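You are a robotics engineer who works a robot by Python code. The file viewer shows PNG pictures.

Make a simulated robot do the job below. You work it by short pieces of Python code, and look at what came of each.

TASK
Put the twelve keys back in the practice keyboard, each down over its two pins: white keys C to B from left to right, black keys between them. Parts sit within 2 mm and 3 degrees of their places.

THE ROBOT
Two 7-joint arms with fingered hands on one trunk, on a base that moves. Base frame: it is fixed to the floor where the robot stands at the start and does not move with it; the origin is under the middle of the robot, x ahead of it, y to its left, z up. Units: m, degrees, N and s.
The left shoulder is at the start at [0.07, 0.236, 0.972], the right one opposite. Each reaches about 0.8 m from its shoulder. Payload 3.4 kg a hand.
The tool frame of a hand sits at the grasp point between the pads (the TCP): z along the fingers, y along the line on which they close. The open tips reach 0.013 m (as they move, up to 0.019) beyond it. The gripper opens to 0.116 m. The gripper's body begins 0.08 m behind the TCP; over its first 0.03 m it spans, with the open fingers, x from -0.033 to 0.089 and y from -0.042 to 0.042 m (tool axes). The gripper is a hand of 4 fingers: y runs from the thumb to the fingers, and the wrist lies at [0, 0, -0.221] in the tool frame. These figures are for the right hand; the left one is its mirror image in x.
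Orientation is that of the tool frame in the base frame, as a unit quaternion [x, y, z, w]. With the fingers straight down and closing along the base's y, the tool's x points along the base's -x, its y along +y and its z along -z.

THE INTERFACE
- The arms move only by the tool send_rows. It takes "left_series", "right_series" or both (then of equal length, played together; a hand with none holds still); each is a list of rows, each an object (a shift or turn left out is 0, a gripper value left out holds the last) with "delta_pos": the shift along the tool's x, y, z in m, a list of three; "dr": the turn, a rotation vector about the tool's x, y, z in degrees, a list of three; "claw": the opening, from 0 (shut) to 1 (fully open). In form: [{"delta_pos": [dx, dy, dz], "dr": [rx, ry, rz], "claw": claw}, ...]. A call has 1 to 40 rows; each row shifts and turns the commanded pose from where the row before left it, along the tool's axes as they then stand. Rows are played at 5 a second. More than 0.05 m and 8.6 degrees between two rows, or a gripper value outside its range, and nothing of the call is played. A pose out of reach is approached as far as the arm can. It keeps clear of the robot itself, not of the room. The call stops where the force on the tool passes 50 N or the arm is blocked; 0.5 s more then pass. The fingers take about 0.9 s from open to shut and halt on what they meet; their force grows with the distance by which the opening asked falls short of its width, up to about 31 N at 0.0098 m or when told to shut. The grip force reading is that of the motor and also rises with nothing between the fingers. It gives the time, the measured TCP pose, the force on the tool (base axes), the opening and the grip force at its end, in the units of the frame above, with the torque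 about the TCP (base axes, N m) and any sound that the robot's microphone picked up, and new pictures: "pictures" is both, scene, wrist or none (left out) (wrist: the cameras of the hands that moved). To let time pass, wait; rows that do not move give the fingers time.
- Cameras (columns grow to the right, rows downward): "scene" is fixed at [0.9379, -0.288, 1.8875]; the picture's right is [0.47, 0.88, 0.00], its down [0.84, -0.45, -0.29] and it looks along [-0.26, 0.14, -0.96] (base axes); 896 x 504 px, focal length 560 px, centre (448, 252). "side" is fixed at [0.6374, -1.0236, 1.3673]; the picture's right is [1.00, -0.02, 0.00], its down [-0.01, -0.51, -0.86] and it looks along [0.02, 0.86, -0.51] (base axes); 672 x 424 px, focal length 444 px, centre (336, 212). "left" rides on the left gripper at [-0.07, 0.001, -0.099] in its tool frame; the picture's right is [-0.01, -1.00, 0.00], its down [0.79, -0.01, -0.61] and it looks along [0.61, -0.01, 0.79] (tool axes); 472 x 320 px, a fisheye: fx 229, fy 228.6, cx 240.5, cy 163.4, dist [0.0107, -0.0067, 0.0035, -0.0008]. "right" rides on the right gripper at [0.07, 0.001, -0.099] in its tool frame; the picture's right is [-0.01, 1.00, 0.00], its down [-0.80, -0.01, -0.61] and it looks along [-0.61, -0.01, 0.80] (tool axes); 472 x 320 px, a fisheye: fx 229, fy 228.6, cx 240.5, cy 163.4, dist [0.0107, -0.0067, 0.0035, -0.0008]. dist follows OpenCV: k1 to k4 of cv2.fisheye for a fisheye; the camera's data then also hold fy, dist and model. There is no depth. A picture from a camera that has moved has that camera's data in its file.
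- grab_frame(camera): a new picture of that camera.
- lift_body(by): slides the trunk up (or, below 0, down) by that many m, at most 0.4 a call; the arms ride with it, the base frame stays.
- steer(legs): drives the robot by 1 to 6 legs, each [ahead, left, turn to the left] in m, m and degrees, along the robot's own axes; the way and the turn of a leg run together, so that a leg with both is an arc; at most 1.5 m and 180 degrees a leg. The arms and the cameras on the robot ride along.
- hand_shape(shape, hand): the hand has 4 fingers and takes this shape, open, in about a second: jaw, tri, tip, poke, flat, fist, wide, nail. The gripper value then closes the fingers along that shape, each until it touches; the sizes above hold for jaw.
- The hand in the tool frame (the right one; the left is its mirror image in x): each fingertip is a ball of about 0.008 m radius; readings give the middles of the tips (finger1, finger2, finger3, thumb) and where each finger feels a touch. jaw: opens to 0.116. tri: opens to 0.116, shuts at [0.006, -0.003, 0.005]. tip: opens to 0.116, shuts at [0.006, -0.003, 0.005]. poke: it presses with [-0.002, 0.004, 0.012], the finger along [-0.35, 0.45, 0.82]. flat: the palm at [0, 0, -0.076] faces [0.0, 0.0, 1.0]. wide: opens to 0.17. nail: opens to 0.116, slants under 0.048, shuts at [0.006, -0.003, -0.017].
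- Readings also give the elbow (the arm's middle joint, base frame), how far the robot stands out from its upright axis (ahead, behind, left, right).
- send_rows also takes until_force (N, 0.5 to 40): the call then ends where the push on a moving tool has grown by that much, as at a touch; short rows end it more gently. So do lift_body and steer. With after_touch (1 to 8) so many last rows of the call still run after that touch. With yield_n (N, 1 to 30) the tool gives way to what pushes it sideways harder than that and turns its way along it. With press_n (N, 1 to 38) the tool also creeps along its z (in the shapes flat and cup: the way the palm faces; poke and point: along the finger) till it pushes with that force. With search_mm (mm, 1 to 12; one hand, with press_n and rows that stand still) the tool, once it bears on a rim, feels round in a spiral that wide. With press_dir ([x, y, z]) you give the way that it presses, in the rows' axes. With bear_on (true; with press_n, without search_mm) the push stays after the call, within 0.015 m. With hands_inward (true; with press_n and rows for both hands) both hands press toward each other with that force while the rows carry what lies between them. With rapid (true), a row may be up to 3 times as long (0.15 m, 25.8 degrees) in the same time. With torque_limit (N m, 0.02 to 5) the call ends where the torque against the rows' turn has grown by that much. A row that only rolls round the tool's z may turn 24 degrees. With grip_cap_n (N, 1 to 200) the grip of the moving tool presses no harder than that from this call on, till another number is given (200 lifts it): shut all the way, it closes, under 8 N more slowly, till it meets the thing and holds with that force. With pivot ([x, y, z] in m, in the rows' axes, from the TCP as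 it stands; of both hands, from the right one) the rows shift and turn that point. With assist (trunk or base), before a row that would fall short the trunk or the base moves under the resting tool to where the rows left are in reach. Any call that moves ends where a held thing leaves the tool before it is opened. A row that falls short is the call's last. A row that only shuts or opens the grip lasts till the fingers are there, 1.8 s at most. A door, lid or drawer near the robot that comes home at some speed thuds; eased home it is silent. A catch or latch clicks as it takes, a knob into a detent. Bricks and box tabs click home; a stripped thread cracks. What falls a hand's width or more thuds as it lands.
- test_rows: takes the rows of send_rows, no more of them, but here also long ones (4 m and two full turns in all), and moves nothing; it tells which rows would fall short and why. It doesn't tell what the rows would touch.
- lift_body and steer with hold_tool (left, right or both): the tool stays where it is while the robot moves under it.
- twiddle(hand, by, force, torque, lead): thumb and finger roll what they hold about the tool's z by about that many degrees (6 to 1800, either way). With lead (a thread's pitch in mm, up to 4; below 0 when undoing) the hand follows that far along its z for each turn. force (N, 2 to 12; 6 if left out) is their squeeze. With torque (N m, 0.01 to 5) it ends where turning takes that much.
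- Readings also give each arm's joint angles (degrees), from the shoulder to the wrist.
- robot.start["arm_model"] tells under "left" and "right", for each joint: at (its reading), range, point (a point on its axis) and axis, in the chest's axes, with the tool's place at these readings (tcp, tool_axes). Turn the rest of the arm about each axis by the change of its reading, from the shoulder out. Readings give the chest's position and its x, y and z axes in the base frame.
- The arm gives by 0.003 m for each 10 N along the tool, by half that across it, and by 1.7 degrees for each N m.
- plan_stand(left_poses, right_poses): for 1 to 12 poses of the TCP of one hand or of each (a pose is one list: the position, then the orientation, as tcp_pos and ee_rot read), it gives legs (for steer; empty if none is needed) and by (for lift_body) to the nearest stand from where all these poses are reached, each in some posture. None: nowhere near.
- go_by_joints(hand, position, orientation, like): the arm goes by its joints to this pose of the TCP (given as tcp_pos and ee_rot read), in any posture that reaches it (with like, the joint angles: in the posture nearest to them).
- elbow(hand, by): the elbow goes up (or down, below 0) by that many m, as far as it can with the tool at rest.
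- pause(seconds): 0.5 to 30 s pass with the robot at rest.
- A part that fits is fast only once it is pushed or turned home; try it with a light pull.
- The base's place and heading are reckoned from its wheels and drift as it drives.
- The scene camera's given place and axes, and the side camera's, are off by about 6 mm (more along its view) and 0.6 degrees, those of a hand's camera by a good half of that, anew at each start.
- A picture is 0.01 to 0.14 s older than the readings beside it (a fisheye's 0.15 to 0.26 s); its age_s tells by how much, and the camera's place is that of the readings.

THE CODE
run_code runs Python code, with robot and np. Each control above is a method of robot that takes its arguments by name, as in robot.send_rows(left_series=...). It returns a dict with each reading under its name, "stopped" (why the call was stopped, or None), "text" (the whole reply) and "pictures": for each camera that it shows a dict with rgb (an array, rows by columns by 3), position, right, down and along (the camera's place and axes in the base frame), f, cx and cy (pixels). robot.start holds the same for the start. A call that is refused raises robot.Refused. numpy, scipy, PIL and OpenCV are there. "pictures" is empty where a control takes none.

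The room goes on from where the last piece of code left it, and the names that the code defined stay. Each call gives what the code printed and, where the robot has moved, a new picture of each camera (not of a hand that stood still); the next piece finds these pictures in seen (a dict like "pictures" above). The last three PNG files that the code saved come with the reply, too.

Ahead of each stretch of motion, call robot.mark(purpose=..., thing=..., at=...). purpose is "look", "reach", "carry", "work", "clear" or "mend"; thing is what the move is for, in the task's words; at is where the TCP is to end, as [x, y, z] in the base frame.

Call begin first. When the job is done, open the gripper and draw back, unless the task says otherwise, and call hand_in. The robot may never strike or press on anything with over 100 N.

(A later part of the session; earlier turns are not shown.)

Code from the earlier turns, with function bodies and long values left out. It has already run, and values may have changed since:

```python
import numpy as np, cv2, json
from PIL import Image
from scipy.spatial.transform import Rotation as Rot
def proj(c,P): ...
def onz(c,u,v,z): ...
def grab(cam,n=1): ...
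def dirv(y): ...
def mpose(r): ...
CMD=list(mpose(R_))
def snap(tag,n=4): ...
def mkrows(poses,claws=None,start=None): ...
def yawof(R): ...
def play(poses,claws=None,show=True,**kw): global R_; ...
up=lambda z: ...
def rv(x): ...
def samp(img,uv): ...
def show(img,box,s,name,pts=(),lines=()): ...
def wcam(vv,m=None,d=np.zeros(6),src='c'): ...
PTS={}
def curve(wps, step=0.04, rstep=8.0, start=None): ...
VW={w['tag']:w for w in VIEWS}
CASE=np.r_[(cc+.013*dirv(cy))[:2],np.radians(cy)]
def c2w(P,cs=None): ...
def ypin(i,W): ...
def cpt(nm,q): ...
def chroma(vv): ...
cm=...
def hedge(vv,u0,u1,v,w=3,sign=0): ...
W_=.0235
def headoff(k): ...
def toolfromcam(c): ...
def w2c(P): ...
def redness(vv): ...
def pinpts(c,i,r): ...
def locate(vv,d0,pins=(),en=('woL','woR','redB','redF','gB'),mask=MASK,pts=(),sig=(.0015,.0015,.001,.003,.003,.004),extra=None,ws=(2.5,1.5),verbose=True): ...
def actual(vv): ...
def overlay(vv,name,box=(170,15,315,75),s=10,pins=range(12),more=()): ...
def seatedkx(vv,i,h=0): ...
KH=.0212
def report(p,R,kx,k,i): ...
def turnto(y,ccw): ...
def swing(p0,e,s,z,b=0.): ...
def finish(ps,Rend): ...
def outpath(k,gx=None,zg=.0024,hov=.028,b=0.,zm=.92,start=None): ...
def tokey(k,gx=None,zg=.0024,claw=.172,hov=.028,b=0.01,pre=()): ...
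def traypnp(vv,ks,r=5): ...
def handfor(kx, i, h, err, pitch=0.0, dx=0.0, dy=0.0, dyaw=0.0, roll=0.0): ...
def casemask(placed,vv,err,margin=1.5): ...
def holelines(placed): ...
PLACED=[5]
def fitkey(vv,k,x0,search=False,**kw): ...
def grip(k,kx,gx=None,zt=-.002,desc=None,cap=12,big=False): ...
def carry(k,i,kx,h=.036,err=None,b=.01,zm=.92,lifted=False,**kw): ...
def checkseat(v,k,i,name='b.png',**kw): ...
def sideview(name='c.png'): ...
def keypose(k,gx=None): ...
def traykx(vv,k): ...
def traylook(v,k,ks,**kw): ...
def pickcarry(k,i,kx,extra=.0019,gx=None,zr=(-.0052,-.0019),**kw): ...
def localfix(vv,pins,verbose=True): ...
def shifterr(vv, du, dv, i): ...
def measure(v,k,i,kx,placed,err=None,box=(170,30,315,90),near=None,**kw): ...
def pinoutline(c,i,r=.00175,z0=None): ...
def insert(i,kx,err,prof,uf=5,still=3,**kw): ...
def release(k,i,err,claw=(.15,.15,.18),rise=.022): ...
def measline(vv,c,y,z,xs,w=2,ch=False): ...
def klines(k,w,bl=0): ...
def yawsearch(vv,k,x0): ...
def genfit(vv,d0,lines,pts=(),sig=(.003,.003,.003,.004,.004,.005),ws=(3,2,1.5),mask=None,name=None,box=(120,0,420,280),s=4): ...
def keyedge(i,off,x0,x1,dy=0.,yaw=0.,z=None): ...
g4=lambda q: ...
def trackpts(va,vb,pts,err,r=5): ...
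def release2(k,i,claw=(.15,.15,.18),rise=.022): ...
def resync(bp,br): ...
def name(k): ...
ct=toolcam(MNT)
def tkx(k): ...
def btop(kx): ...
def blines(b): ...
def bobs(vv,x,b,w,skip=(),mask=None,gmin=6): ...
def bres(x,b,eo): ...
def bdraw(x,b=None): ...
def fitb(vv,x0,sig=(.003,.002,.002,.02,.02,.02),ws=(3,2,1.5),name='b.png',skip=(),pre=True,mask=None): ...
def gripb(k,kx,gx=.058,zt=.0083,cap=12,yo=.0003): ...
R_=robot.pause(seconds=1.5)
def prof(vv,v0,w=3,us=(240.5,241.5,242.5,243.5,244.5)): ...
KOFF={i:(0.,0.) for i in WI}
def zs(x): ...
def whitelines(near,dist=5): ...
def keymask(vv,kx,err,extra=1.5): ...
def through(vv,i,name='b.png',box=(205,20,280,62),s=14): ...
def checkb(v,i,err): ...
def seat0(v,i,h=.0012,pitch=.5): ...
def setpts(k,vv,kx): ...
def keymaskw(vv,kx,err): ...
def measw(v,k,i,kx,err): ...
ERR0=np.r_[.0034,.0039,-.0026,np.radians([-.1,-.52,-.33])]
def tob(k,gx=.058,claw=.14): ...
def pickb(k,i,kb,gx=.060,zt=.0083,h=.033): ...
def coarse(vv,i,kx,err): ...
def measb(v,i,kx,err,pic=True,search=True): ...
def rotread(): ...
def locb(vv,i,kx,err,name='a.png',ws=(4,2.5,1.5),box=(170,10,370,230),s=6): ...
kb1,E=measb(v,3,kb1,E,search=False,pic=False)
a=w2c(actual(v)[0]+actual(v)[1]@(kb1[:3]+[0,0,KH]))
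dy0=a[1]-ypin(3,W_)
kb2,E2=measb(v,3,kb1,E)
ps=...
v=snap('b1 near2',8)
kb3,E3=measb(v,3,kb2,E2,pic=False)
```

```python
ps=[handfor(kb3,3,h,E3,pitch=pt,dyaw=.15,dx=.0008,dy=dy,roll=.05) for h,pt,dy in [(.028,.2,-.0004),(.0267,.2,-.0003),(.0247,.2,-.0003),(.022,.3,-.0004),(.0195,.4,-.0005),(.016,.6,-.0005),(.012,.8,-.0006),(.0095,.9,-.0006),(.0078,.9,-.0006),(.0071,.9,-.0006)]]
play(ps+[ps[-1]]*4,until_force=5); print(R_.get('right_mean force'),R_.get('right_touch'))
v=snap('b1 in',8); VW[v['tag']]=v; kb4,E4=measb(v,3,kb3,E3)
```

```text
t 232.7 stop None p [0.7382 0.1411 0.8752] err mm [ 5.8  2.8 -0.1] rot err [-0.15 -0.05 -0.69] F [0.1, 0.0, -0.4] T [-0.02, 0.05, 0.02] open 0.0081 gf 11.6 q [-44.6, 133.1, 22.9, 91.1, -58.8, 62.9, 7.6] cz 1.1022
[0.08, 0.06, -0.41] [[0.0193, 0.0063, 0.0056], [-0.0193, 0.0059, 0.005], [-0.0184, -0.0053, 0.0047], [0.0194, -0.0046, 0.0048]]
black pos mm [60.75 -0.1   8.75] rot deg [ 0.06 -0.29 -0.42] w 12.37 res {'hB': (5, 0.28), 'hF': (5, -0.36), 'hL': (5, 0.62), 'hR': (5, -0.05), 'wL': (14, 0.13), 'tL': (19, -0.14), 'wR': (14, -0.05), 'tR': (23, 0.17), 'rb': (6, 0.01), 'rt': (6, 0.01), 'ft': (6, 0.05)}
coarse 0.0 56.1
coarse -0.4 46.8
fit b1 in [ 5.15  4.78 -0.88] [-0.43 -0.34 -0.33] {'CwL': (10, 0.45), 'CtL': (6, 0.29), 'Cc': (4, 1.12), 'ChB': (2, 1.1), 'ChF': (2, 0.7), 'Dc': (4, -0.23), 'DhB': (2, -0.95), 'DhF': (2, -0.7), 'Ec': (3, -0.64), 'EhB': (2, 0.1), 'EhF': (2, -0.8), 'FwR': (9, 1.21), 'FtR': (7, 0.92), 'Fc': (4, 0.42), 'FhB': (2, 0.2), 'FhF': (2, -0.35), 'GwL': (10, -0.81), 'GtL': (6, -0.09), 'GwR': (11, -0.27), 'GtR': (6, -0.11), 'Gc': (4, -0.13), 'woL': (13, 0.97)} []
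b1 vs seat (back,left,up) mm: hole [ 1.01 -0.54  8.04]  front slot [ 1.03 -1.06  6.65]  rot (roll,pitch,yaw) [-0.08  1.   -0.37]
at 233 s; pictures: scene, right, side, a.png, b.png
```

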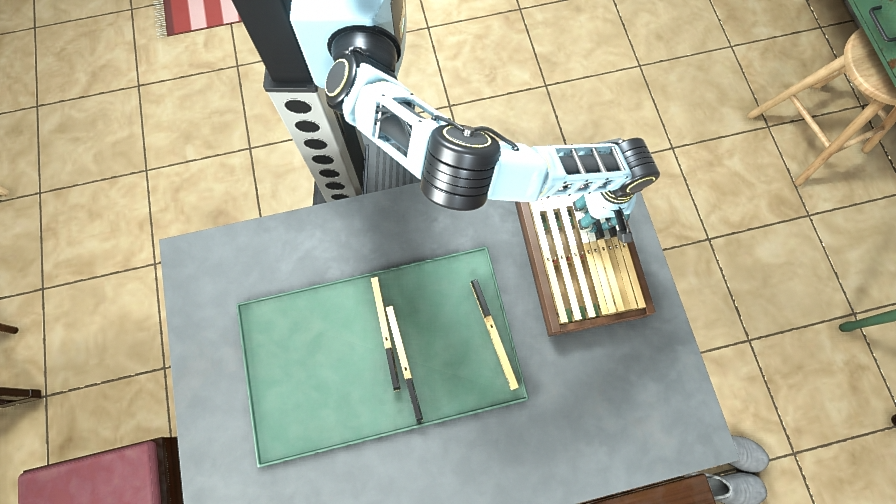

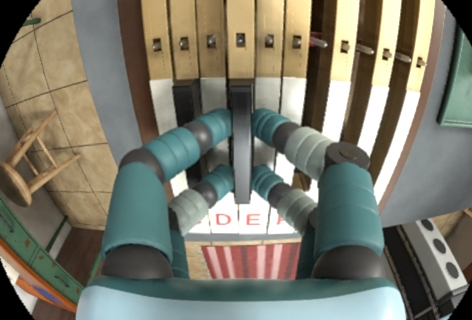

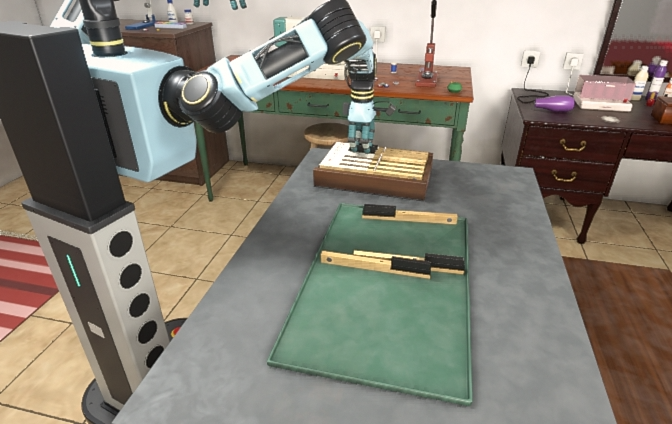

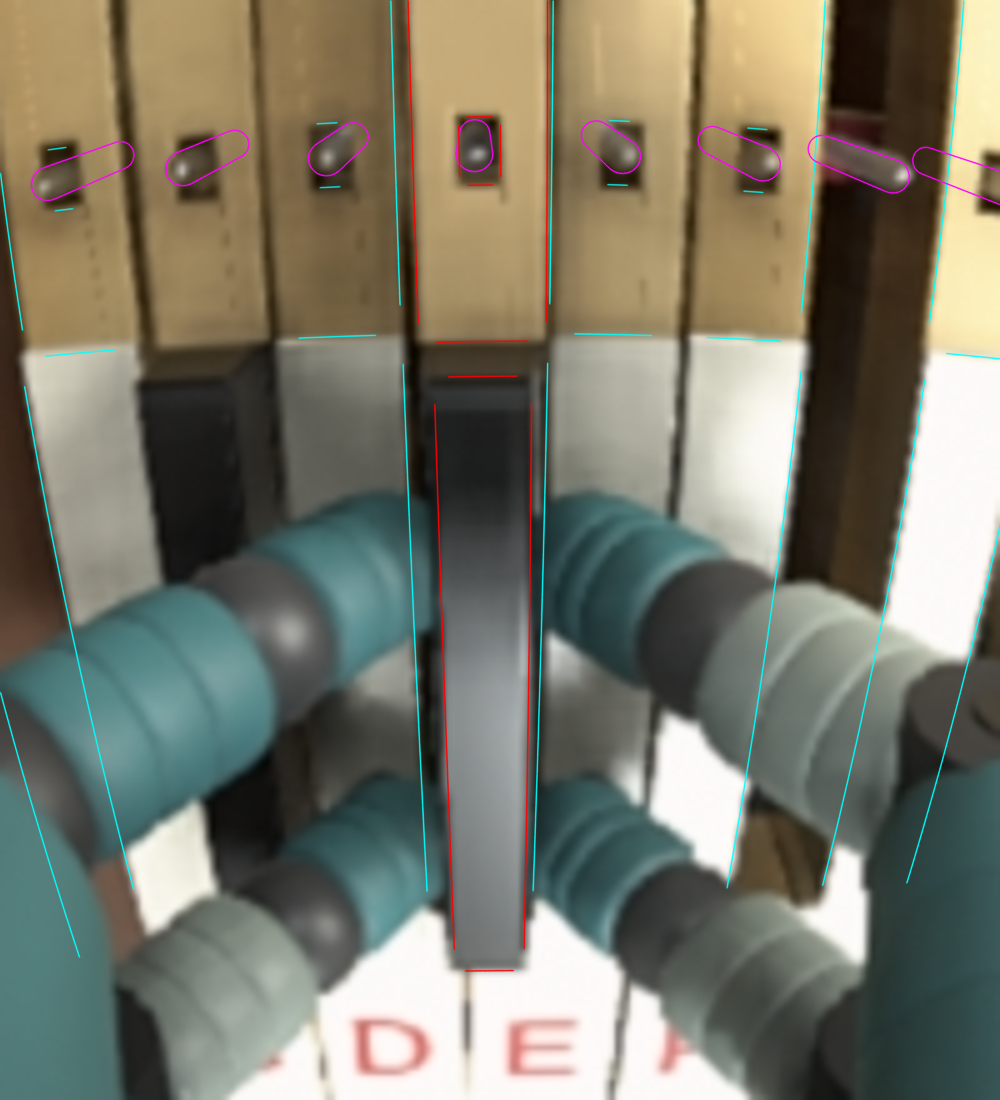

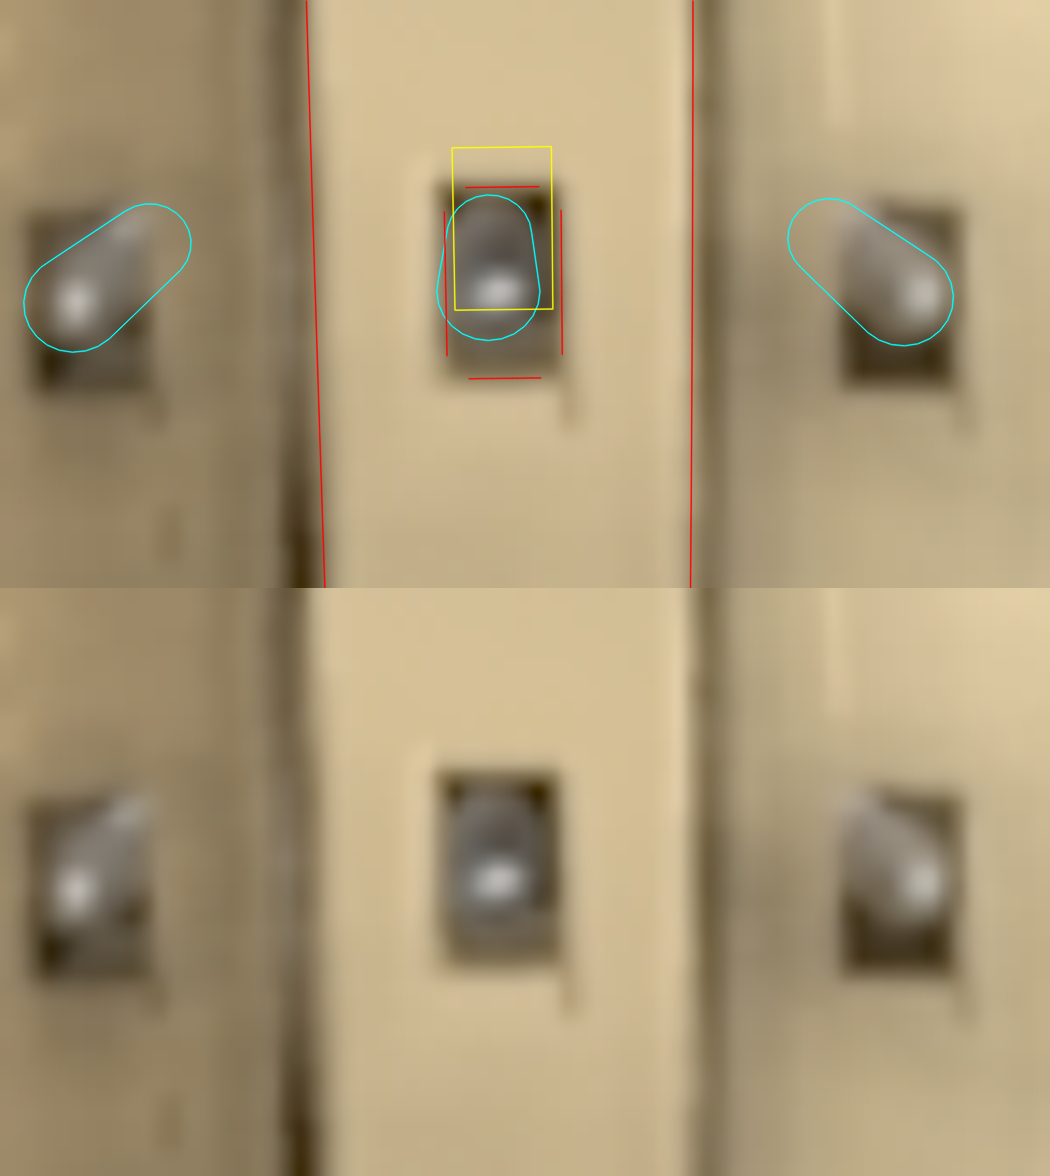

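```python
def checkb(v,i,err,pic=True):
    vv=v; vv['err']=err; kx=seat0(v,i); PLACED.remove(i)
    err=coarse(vv,i,kx,err); err=locb(vv,i,kx,err,name=None,ws=(3,2,1.5)); PLACED.append(i)
    kx=fitb(v,seat0(v,i),pre=False,sig=(.003,.002,.004,.002,.004,.02),name=None,skip=('wL','wR','rt')); report(*actual(v),kx,'b1',i)
    show(v['rgb'],(160,10,330,230),6,'a.png',lines=v['klines']); return err
ps=[handfor(kb4,3,h,E4,pitch=1.0,dyaw=yw,dx=.0009,dy=dy,roll=-.08) for h,yw,dy in ((.0076,-.25,-.00045),(.007,-.12,-.00035),(.007,-.12,-.00035))]
play(ps,until_force=5)
v=release2('b1',3,claw=(.11,.11,.145))
E5=checkb(v,3,E4); sideview()
```

```text
t 233.5 stop None p [0.7392 0.1411 0.874 ] err mm [ 6.6  2.4 -0.3] rot err [-0.12 -0.16 -0.44] F [0.8, 1.5, 0.1] T [0.08, 0.1, -0.03] open 0.0081 gf 12.3 q [-44.5, 133.0, 22.7, 91.4, -59.0, 62.7, 7.7] cz 1.1022
t 236.1 stop None p [0.7396 0.14   0.8957] err mm [ 7.   1.3 -0.6] rot err [-0.07 -0.45 -0.55] F [-0.5, 0.6, 0.1] T [-0.01, 0.01, -0.03] open 0.0174 gf 0.0 q [-42.1, 132.7, 23.1, 90.8, -57.6, 65.7, 6.6] cz 1.1022
[] None
coarse 0.0 60.0
coarse 0.8 53.9
fit b1 rel [ 5.68  3.95 -1.06] [-0.25 -0.39 -0.08] {'CwL': (11, 0.34), 'CtL': (6, 0.3), 'Cc': (4, 0.92), 'ChB': (2, 0.8), 'ChF': (2, 0.35), 'Dc': (3, -0.1), 'DhB': (2, -0.15), 'DhF': (2, -1.0), 'Ec': (2, -0.6), 'EhB': (1, -0.5), 'EhF': (1, -0.6), 'FwR': (10, 1.03), 'FtR': (8, 0.88), 'Fc': (4, 0.0), 'FhB': (2, 0.16), 'FhF': (2, -0.34), 'GwL': (10, -0.92), 'GtL': (6, -0.24), 'GwR': (11, -0.33), 'GtR': (7, 0.07), 'Gc': (4, -0.02), 'woL': (14, 0.73)} []
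black pos mm [59.1  -0.95 33.97] rot deg [ 0.11  0.08 -0.71] w 12.55 res {'hB': (5, 0.29), 'hF': (5, -0.25), 'hL': (5, 0.06), 'hR': (5, -0.18), 'tL': (22, -0.06), 'tR': (24, -0.01), 'rb': (6, -0.04), 'ft': (6, 0.03)}
b1 vs seat (back,left,up) mm: hole [0.12 0.09 2.68]  front slot [ 0.13 -0.83  1.95]  rot (roll,pitch,yaw) [-0.01  0.53 -0.66]
at 236 s; pictures: scene, right, side, a.png, c.png
```

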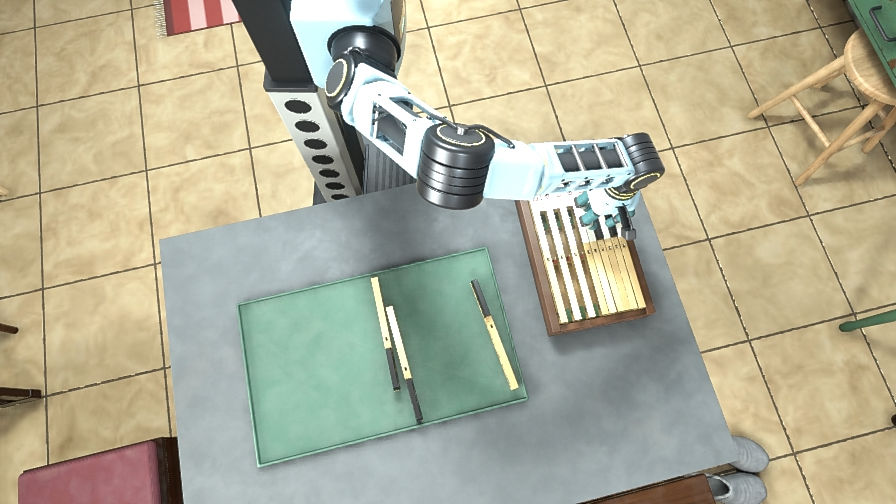

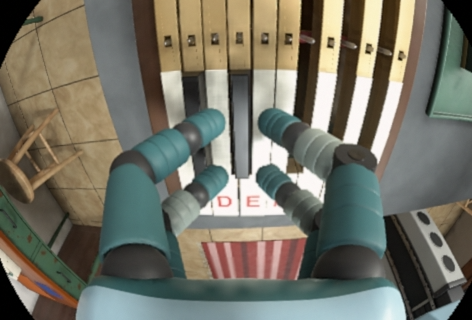

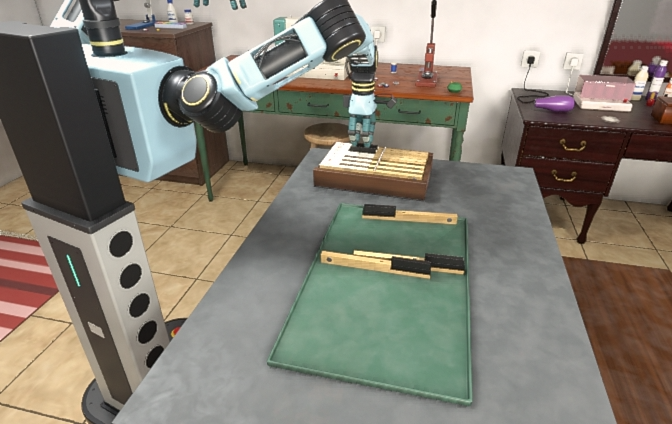

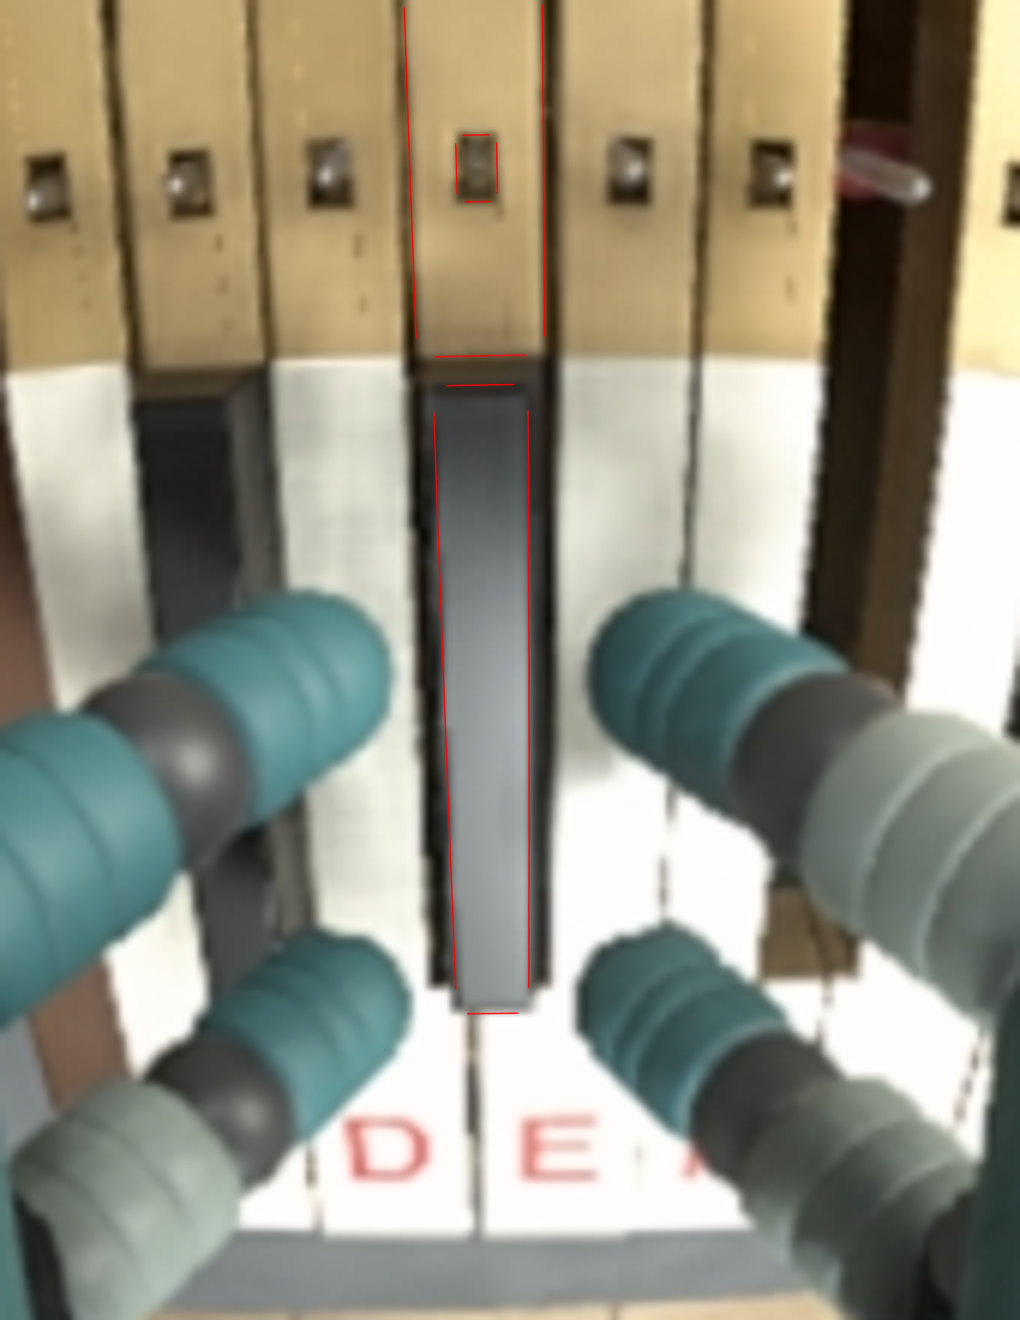

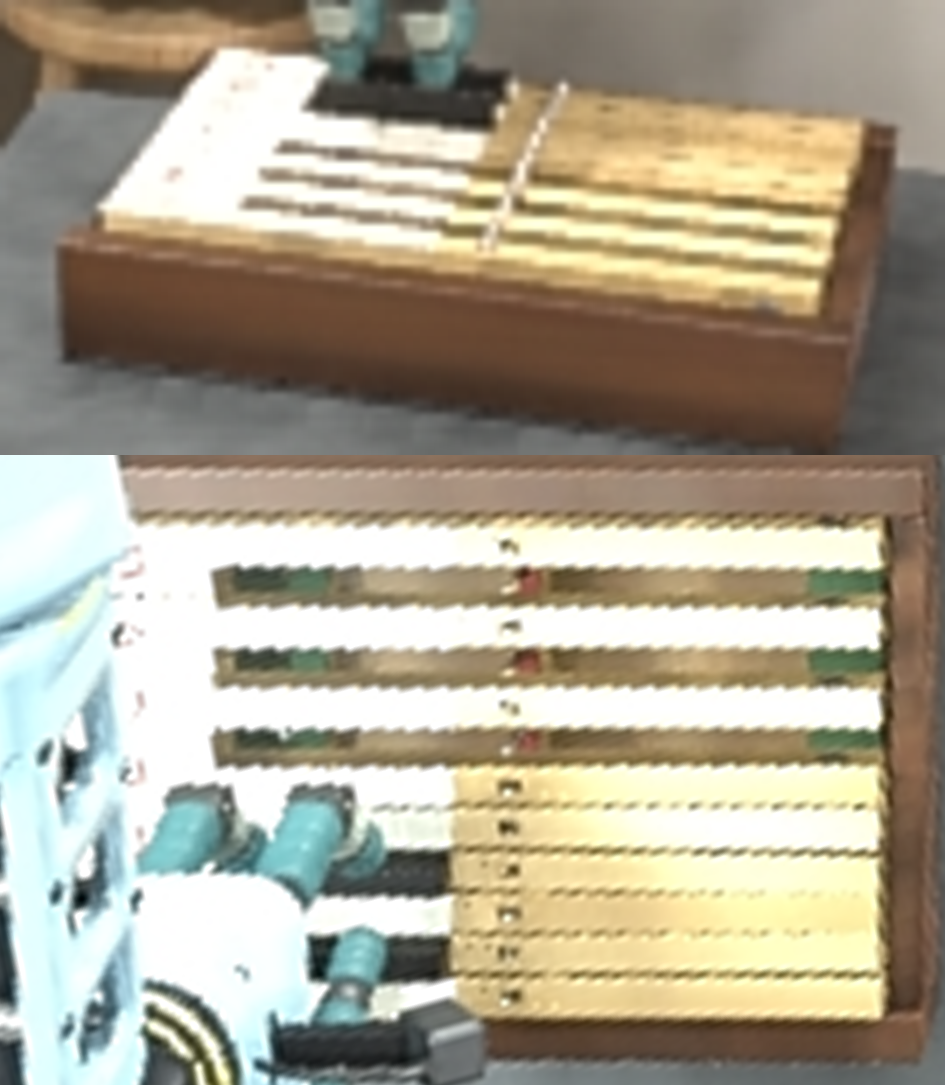

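```python
sc_=dict(cm['sc'],rgb=grab('scene',6)['rgb'])
L=[]
for k in ('b3','b4','b5'):
    d=(PTS['e'+k]-PTS['h'+k]); d/=np.linalg.norm(d); n=np.array([-d[1],d[0],0])
    Q=np.array([PTS['h'+k]+d*x+n*y for x,y in ((.123,.0061),(.123,-.0061),(-.019,-.0061),(-.019,.0061),(.123,.0061))]); L.append((proj(sc_,Q),(255,0,0)))
    Q=np.array([PTS['h'+k]+d*x+n*y+up(.013) for x,y in ((-.0185,.0043),(-.0185,-.0043),(-.093,-.0043),(-.093,.0043),(-.0185,.0043))]); L.append((proj(sc_,Q),(0,255,255)))
show(sc_['rgb'],(360,270,530,430),7,'a.png',lines=L,pts=[(proj(sc_,np.array([PTS['h'+k] for k in('b3','b4','b5')])),(255,0,255))])
```

```text
at 236 s; pictures: a.png
```

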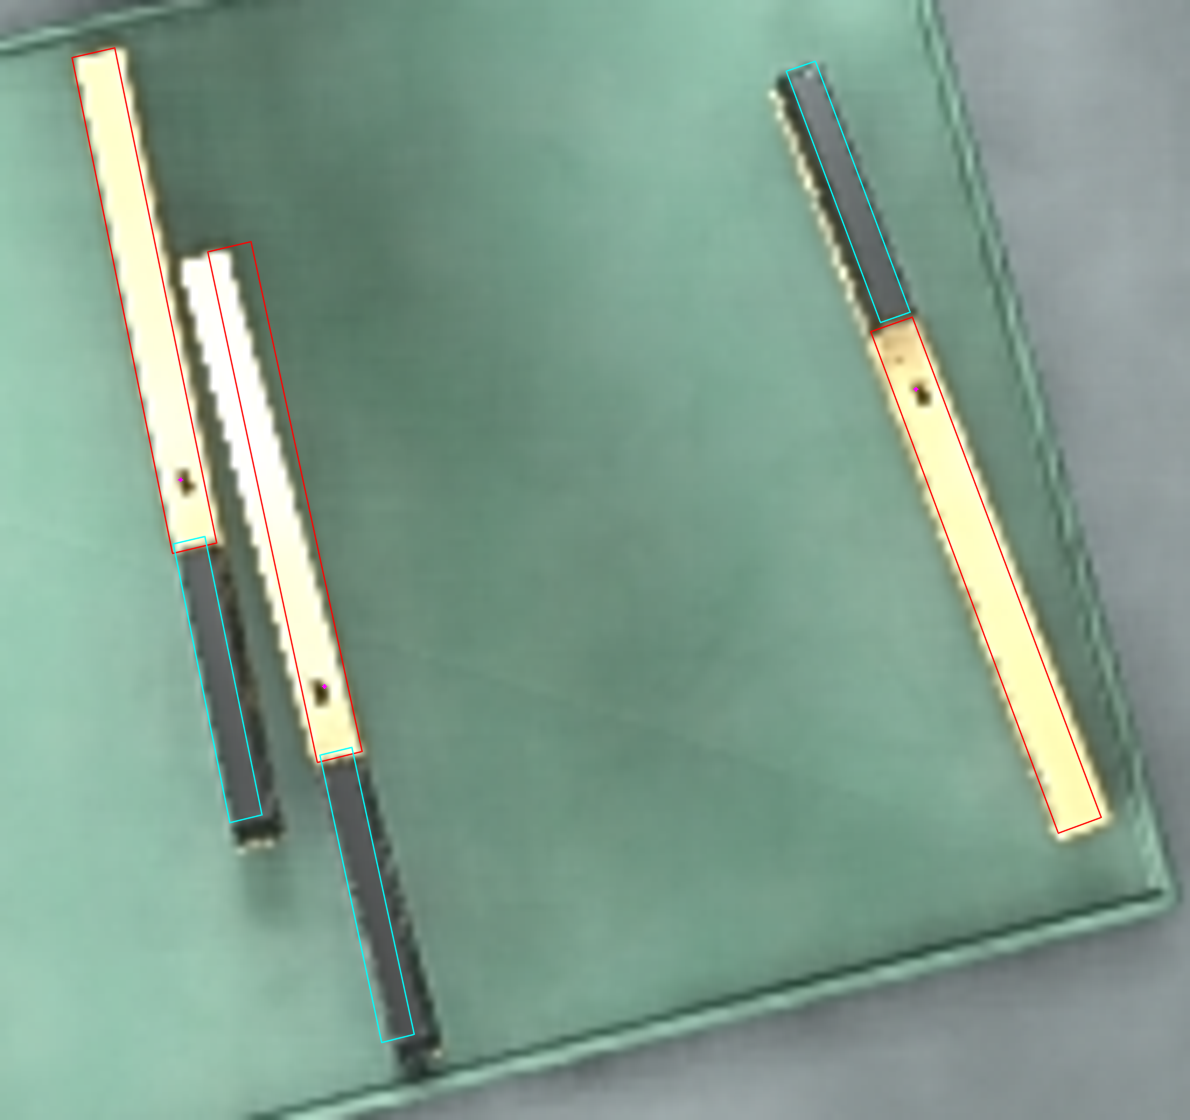

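```python
for key,dp in (('hb4',(-7,3)),('eb4',(-27,6))):
    q=proj(sc_,PTS[key])+np.array(dp)/7; P=onz(sc_,*q,PTS[key][2]); print(key,((P-PTS[key])*1e3).round(1)); PTS[key]=P
def carry(k,i,kx,h=.036,err=None,b=.01,zm=.92,lifted=False,prez=(.002,.007,.014,.023),**kw):
    err=ERR0 if err is None else err
    e,Re=handfor(kx,i,h,err,**kw); robot.mark(purpose='carry',thing=name(k),at=[float(x) for x in e-up(h)])
    pre=[] if lifted else [(CMD[0]+up(z),CMD[1]) for z in prez]
    st=pre[-1] if pre else CMD
    p0=st[0].copy(); d=(yawof(Re)-yawof(CMD[1]))%360; dy=d if d<315 else d-360
    m=lambda s,z:swing(p0,e,s,z,b); zt=max(zm,e[2]+.025)
    ps=pre+finish(curve([(p0+up(.012),0),(m(.06,p0[2]+.045),dy*.05),(m(.35,zt),dy*.36),(m(.7,zt),dy*.72),(m(.98,e[2]+.018),dy*.99),(e,dy)],start=st),Re)
    ps+=[ps[-1]]*4
    t_=robot.test_rows(right_series=mkrows(ps))['text']; assert t_.startswith('every row'),t_
    play(ps); assert R_['stopped'] is None
    v=snap(k+' hover',8); VW[v['tag']]=v; return v
def pickb(k,i,kb,gx=.060,zt=.0088,h=.033,**kw):
    k0=kb.copy(); k0[2]=kb[2]+kb[0]*kb[4]; k0[3:5]=0
    v,kg=gripb(k,k0,gx=gx,zt=zt); zf=kg[2]+kg[0]*kg[4]
    assert .005<zf<.0112 and abs(kg[5])<.035 and all(t is not None for t in R_['right_touch']),('check the grip',zf)
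    kg[2]=zf+.0003; kg[3]=0; kg[4]=np.radians(-.3)
    v=carry(k,i,kg,h=h,dx=.0006,**kw)
    kx,E=measb(v,i,kg,ERR0); return v,kx,E
ERR0=np.r_[.0048,.0048,-.002,np.radians([-.15,-.45,-.3])]
KOFF[5]=(-.0002,0.); KOFF[7]=(.0003,0.)
v,kb=tob('b4',gx=.066,claw=.135)
show(v['rgb'],(150,0,330,240),5,'a.png')
```

```text
hb4 [-0.2 -2.1  0. ]
eb4 [-2.1 -7.4  0. ]
t 242.0 stop None p [ 0.871  -0.3291  0.8623] err mm [0.3 1.3 1. ] rot err [-0.03 -0.23 -0.27] F [-0.2, 0.8, -0.8] T [0.02, -0.04, 0.01] open 0.0173 gf 0.0 q [18.3, 125.1, -76.5, 78.0, -35.6, 56.0, 103.9] cz 1.1036
black pos mm [64.65 -1.4  35.19] rot deg [ 0.01  0.84 -0.47] w 12.45 res {'hB': (5, 0.3), 'hF': (5, 0.12), 'hL': (5, 0.06), 'hR': (5, -0.24), 'wL': (14, 0.04), 'tL': (24, 0.34), 'wR': (14, -0.11), 'tR': (24, -0.28), 'rb': (6, 0.21), 'rt': (6, -1.01), 'ft': (6, -0.03)}
at 242 s; pictures: scene, right, side, b.png, a.png
```

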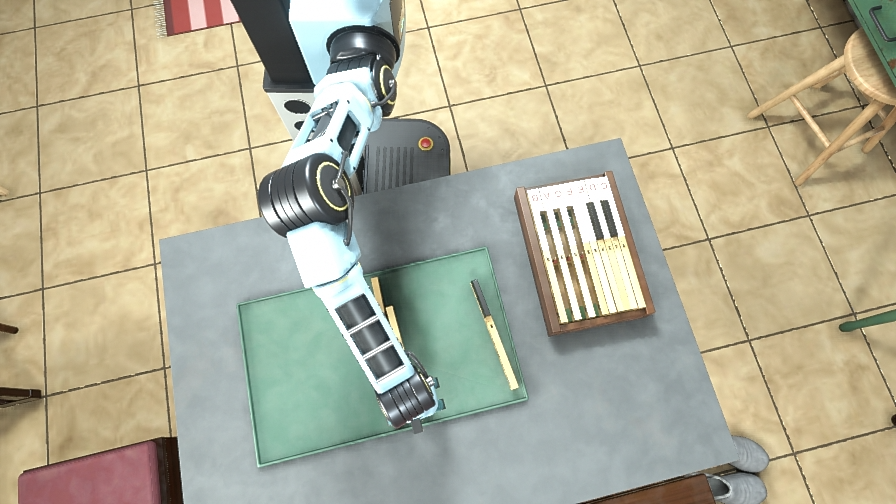

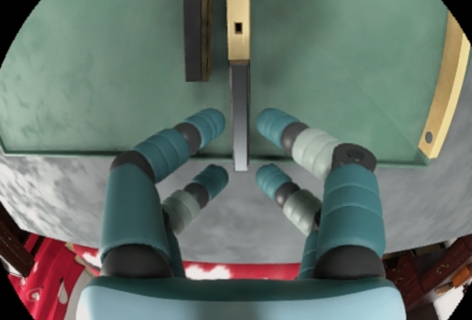

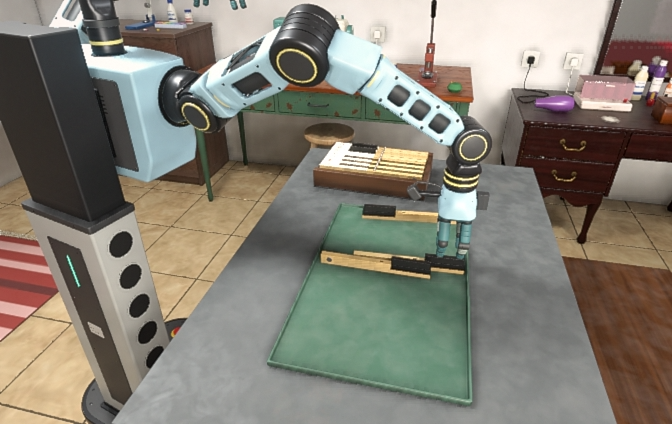

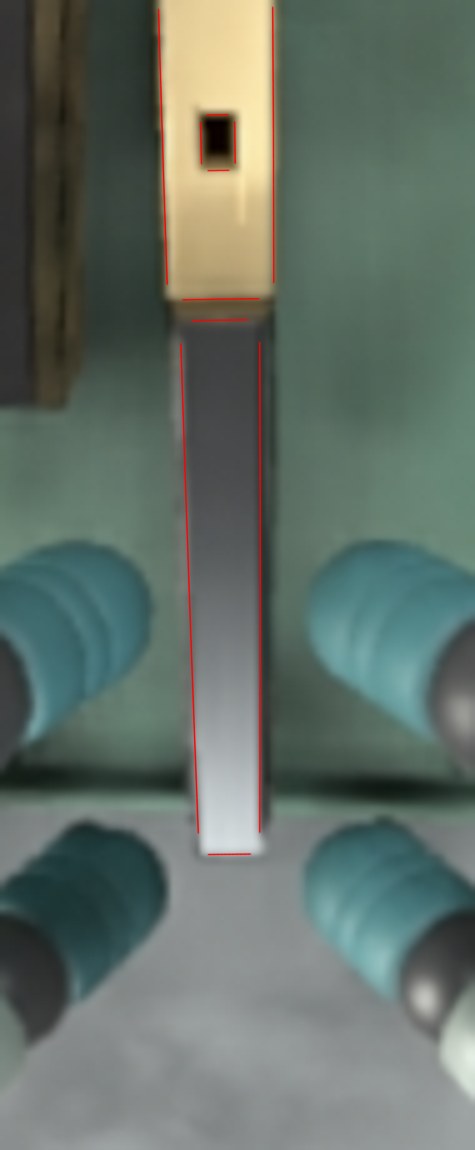

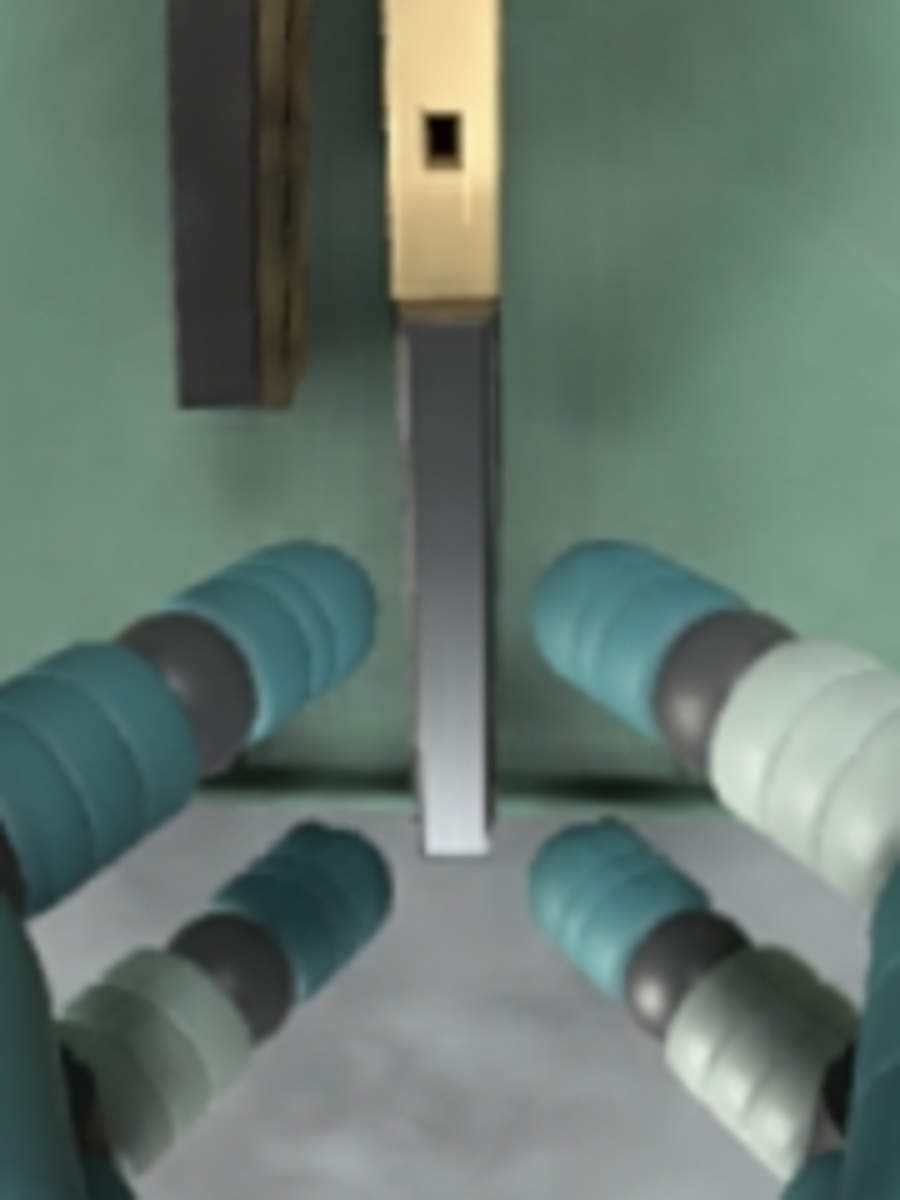

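```python
v,kb1,E=pickb('b4',6,kb,gx=.065,prez=(.002,.007,.016,.028))
```

```text
t 244.9 stop None p [ 0.8727 -0.331   0.8343] err mm [1.9 0.7 0.3] rot err [-0.02 -0.23 -0.86] F [-0.6, -0.1, -0.1] T [0.0, 0.01, -0.02] open 0.0097 gf 12.1 q [18.0, 121.6, -78.1, 76.6, -35.6, 53.2, 103.5] cz 1.1036
[[0.019, 0.0095, 0.0046], [-0.0187, 0.0104, 0.0043], [-0.0188, -0.011, 0.0044], [0.0182, -0.0101, 0.0044]] [[0.0191, 0.0044, 0.0047], [-0.0189, 0.0052, 0.0057], [-0.019, -0.0069, 0.0052], [0.0195, -0.0062, 0.0046]]
black pos mm [66.67 -0.55  8.48] rot deg [-0.54  0.14 -0.01] w 12.47 res {'hB': (5, 0.24), 'hF': (5, -0.27), 'hL': (5, 0.0), 'hR': (5, -0.54), 'wL': (12, -0.01), 'tL': (24, 0.01), 'wR': (12, -0.16), 'tR': (23, -0.06), 'rb': (6, 0.1), 'rt': (6, -0.06), 'ft': (6, -0.04)}
t 251.8 stop None p [0.721  0.105  0.9025] err mm [ 6.5  4.2 -0.1] rot err [-0.1   0.31 -0.59] F [0.0, -0.1, 0.1] T [0.08, 0.08, 0.05] open 0.0097 gf 12.0 q [-32.6, 125.6, 18.9, 101.1, -62.4, 67.7, 10.2] cz 1.1016
black pos mm [66.89 -0.74  8.53] rot deg [-0.02 -0.38 -0.4 ] w 12.2 res {'hB': (5, 0.12), 'hF': (5, -0.16), 'hL': (5, 0.09), 'hR': (5, -0.17), 'wL': (12, 0.17), 'tL': (22, 0.04), 'wR': (12, -0.08), 'tR': (19, -0.1), 'rb': (6, 0.22), 'rt': (6, -0.1), 'ft': (6, -0.09)}
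coarse 1.2 58.8
coarse 0.0 47.0
fit b4 hover [ 5.25  6.24 -0.58] [-0.2  -0.4  -0.42] {'Dc': (4, -0.13), 'Ec': (4, -0.26), 'EhB': (2, -0.12), 'EhF': (2, -0.93), 'Fc': (2, 0.11), 'FhB': (2, 0.17), 'FhF': (2, 0.47), 'GwR': (8, 0.24), 'GtR': (8, -0.06), 'Gc': (2, 0.21), 'GhB': (1, 0.42), 'GhF': (1, 0.22), 'AwL': (8, -0.14), 'AtL': (7, -0.37), 'AwR': (9, 0.54), 'AtR': (8, 0.12), 'Ac': (4, 0.05), 'AhB': (2, 0.22), 'AhF': (2, 0.16), 'BwL': (9, -0.42), 'BtL': (9, -0.19), 'BwR': (10, 0.19), 'BtR': (9, -0.01), 'Bc': (4, 0.03)} []
b1 vs seat (back,left,up) mm: hole [ 0.76  1.52 34.8 ]  front slot [ 0.76  1.15 34.95]  rot (roll,pitch,yaw) [-0.09 -0.11 -0.27]
at 252 s; pictures: scene, right, side, a.png, b.png
```

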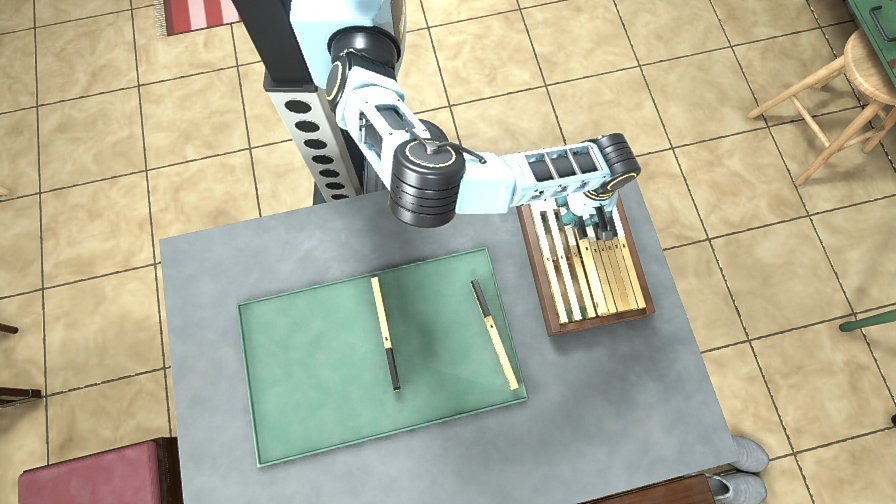

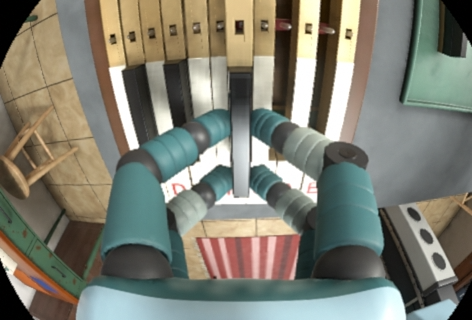

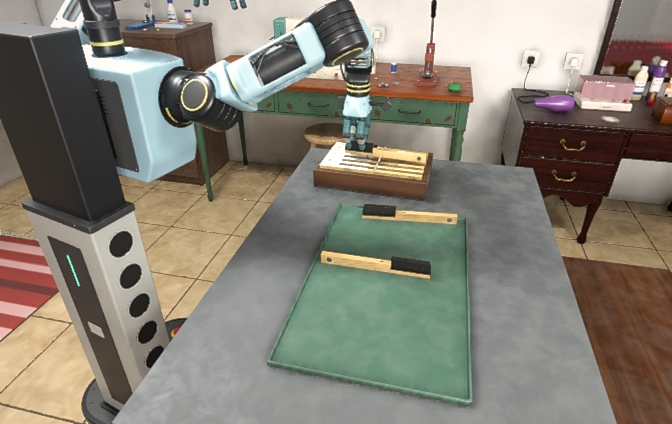

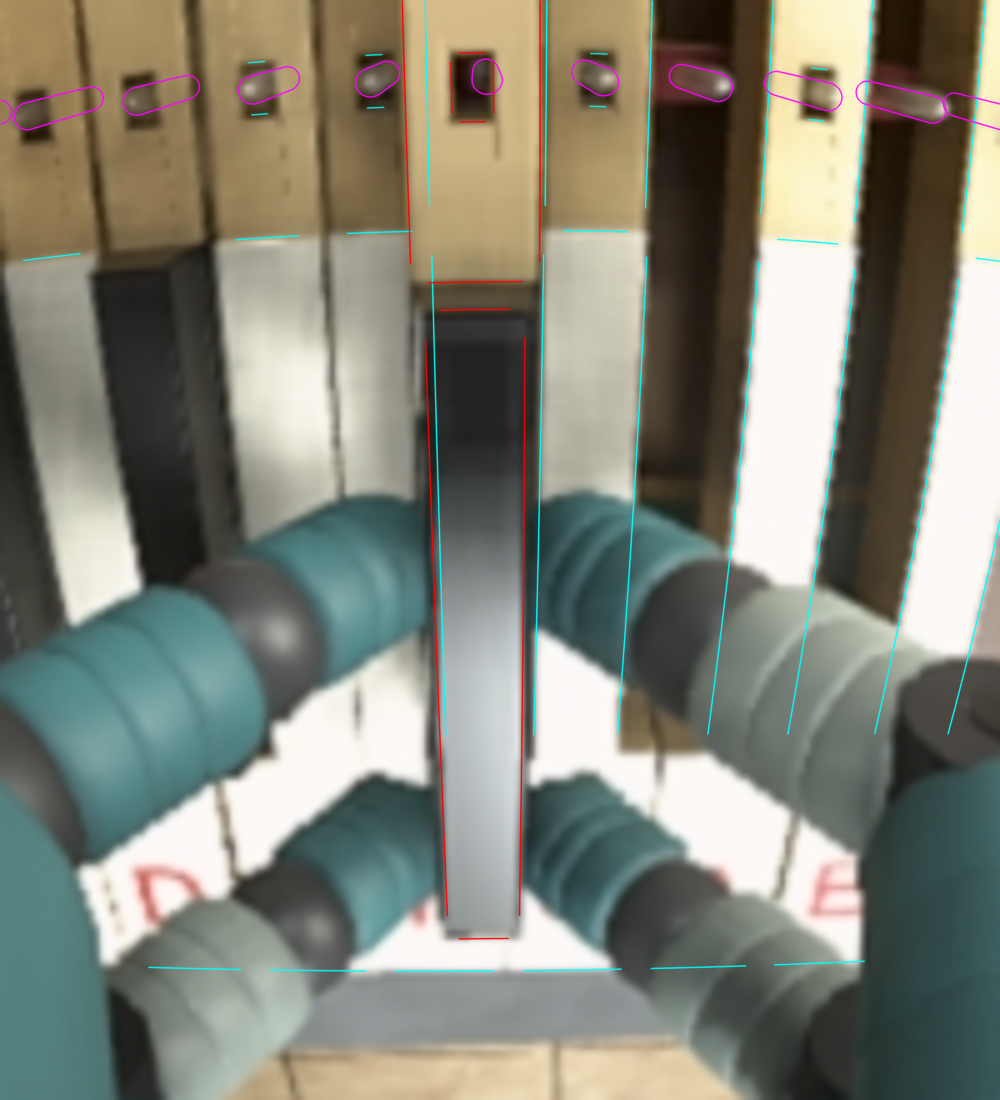

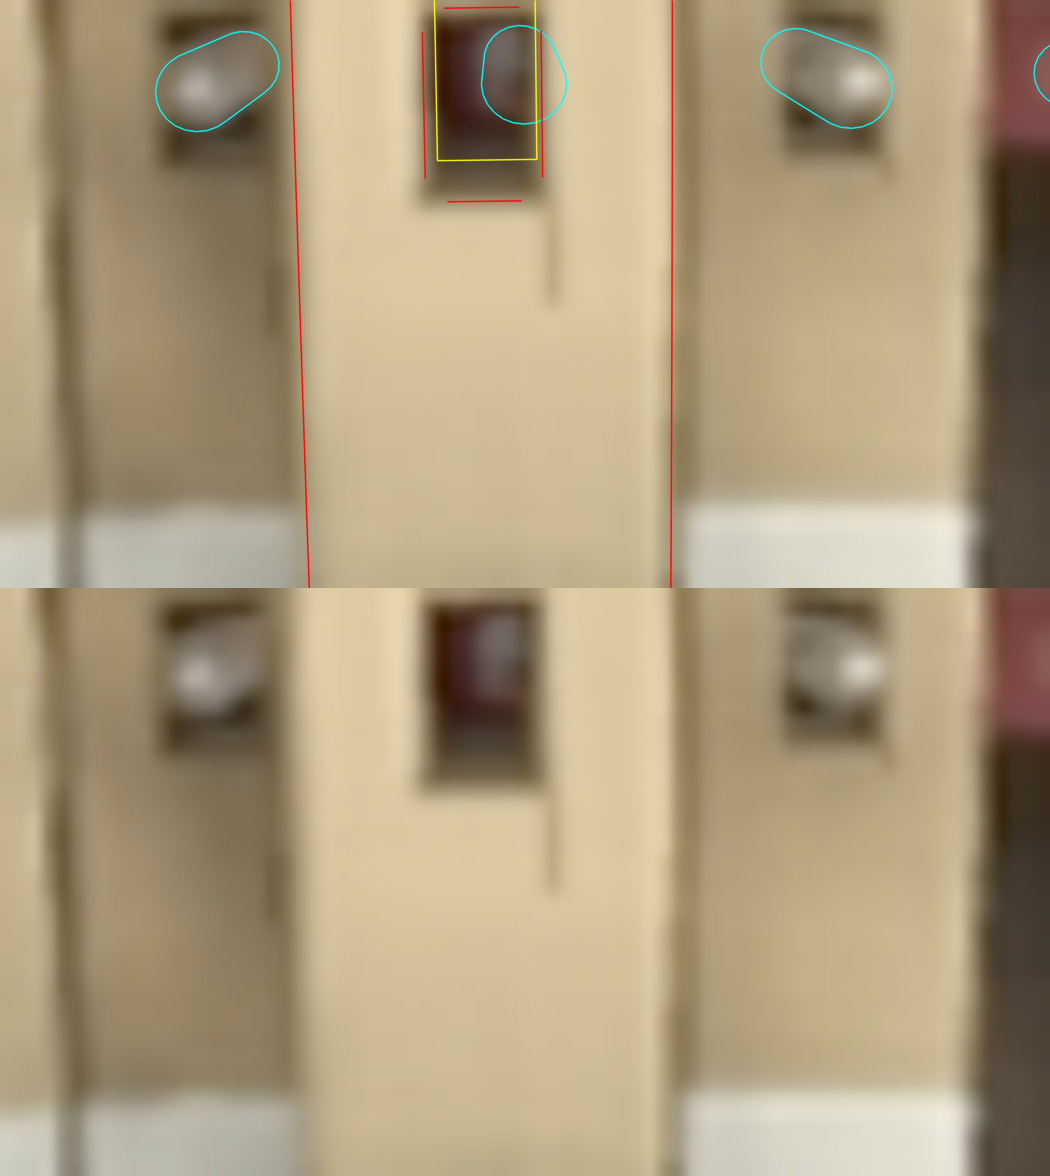

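```python
def through(vv,i,name='b.png',s=14):
    c=wcam(vv,None,vv['err']); kx=vv['key']; Rk=rv(kx[3:]); q=proj(ct,kx[:3]); y0=int(max(0,q[1]-22)); box=(205,y0,280,y0+40)
    Q=np.array([[.0033,.0019,.02],[.0033,-.0019,.02],[-.0033,-.0019,.02],[-.0033,.0019,.02],[.0033,.0019,.02]])@Rk.T+kx[:3]
    L=[(np.r_[o,o[:1]],(0,255,255)) for o in [pinoutline(c,j) for j in range(12)]]+vv.get('klines',[])+[(proj(ct,Q),(255,255,0))]
    img=(255*(np.clip(vv['f32'],0,255)/255)**.7).astype(np.uint8)
    Image.fromarray(np.vstack([show(img,box,s,None,lines=L),show(img,box,s,None)])).save(name)
ps=[handfor(kb1,6,h,E,pitch=pt,dyaw=yw,dx=.0007,dy=dy,roll=-.08) for h,pt,yw,dy in [(.0338,.1,-.2,.0012),(.032,.4,-.15,.0009),(.030,.7,-.1,.0008),(.0289,.9,-.1,.0008)]]
play(ps+[ps[-1]]*4,until_force=5); print(R_.get('right_mean force'))
v=snap('b4 near',8); VW[v['tag']]=v; kb2,E2=measb(v,6,kb1,E)
```

```text
t 253.6 stop None p [0.7204 0.1033 0.894 ] err mm [ 6.4  2.9 -1.5] rot err [ 0.01 -0.1  -0.53] F [0.2, -0.5, -0.3] T [0.01, 0.07, 0.04] open 0.0097 gf 12.1 q [-32.7, 126.1, 18.1, 102.7, -64.0, 66.2, 12.0] cz 1.1016
[-0.14, 0.15, -0.74]
black pos mm [66.89 -0.77  8.57] rot deg [-0.05 -0.37 -0.41] w 12.25 res {'hB': (5, 0.14), 'hF': (5, -0.16), 'hL': (5, 0.03), 'hR': (5, -0.21), 'wL': (12, 0.11), 'tL': (22, 0.05), 'wR': (11, -0.12), 'tR': (14, -0.18), 'rb': (6, 0.2), 'rt': (6, -0.11), 'ft': (6, -0.07)}
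coarse -0.8 60.0
coarse -0.8 44.2
fit b4 near [ 4.33  5.72 -0.65] [-0.1  -0.36 -0.42] {'Dc': (4, -0.46), 'Ec': (4, -0.38), 'EhB': (2, 0.19), 'EhF': (2, -0.46), 'Fc': (3, 0.76), 'FhB': (2, 0.24), 'FhF': (2, 0.59), 'GwR': (8, 0.3), 'GtR': (8, -0.11), 'Gc': (1, 0.4), 'AwL': (8, -0.06), 'AtL': (7, -0.37), 'AwR': (8, 0.51), 'AtR': (7, 0.04), 'Ac': (4, -0.2), 'AhB': (2, 0.19), 'AhF': (2, 0.1), 'BwL': (9, -0.42), 'BtL': (8, -0.18), 'BwR': (10, 0.17), 'BtR': (9, 0.05), 'Bc': (4, 0.13)} []
b1 vs seat (back,left,up) mm: hole [ 0.12  0.07 28.68]  front slot [ 0.13 -0.09 27.52]  rot (roll,pitch,yaw) [-0.04  0.83 -0.12]
at 254 s; pictures: scene, right, side, a.png, b.png
```

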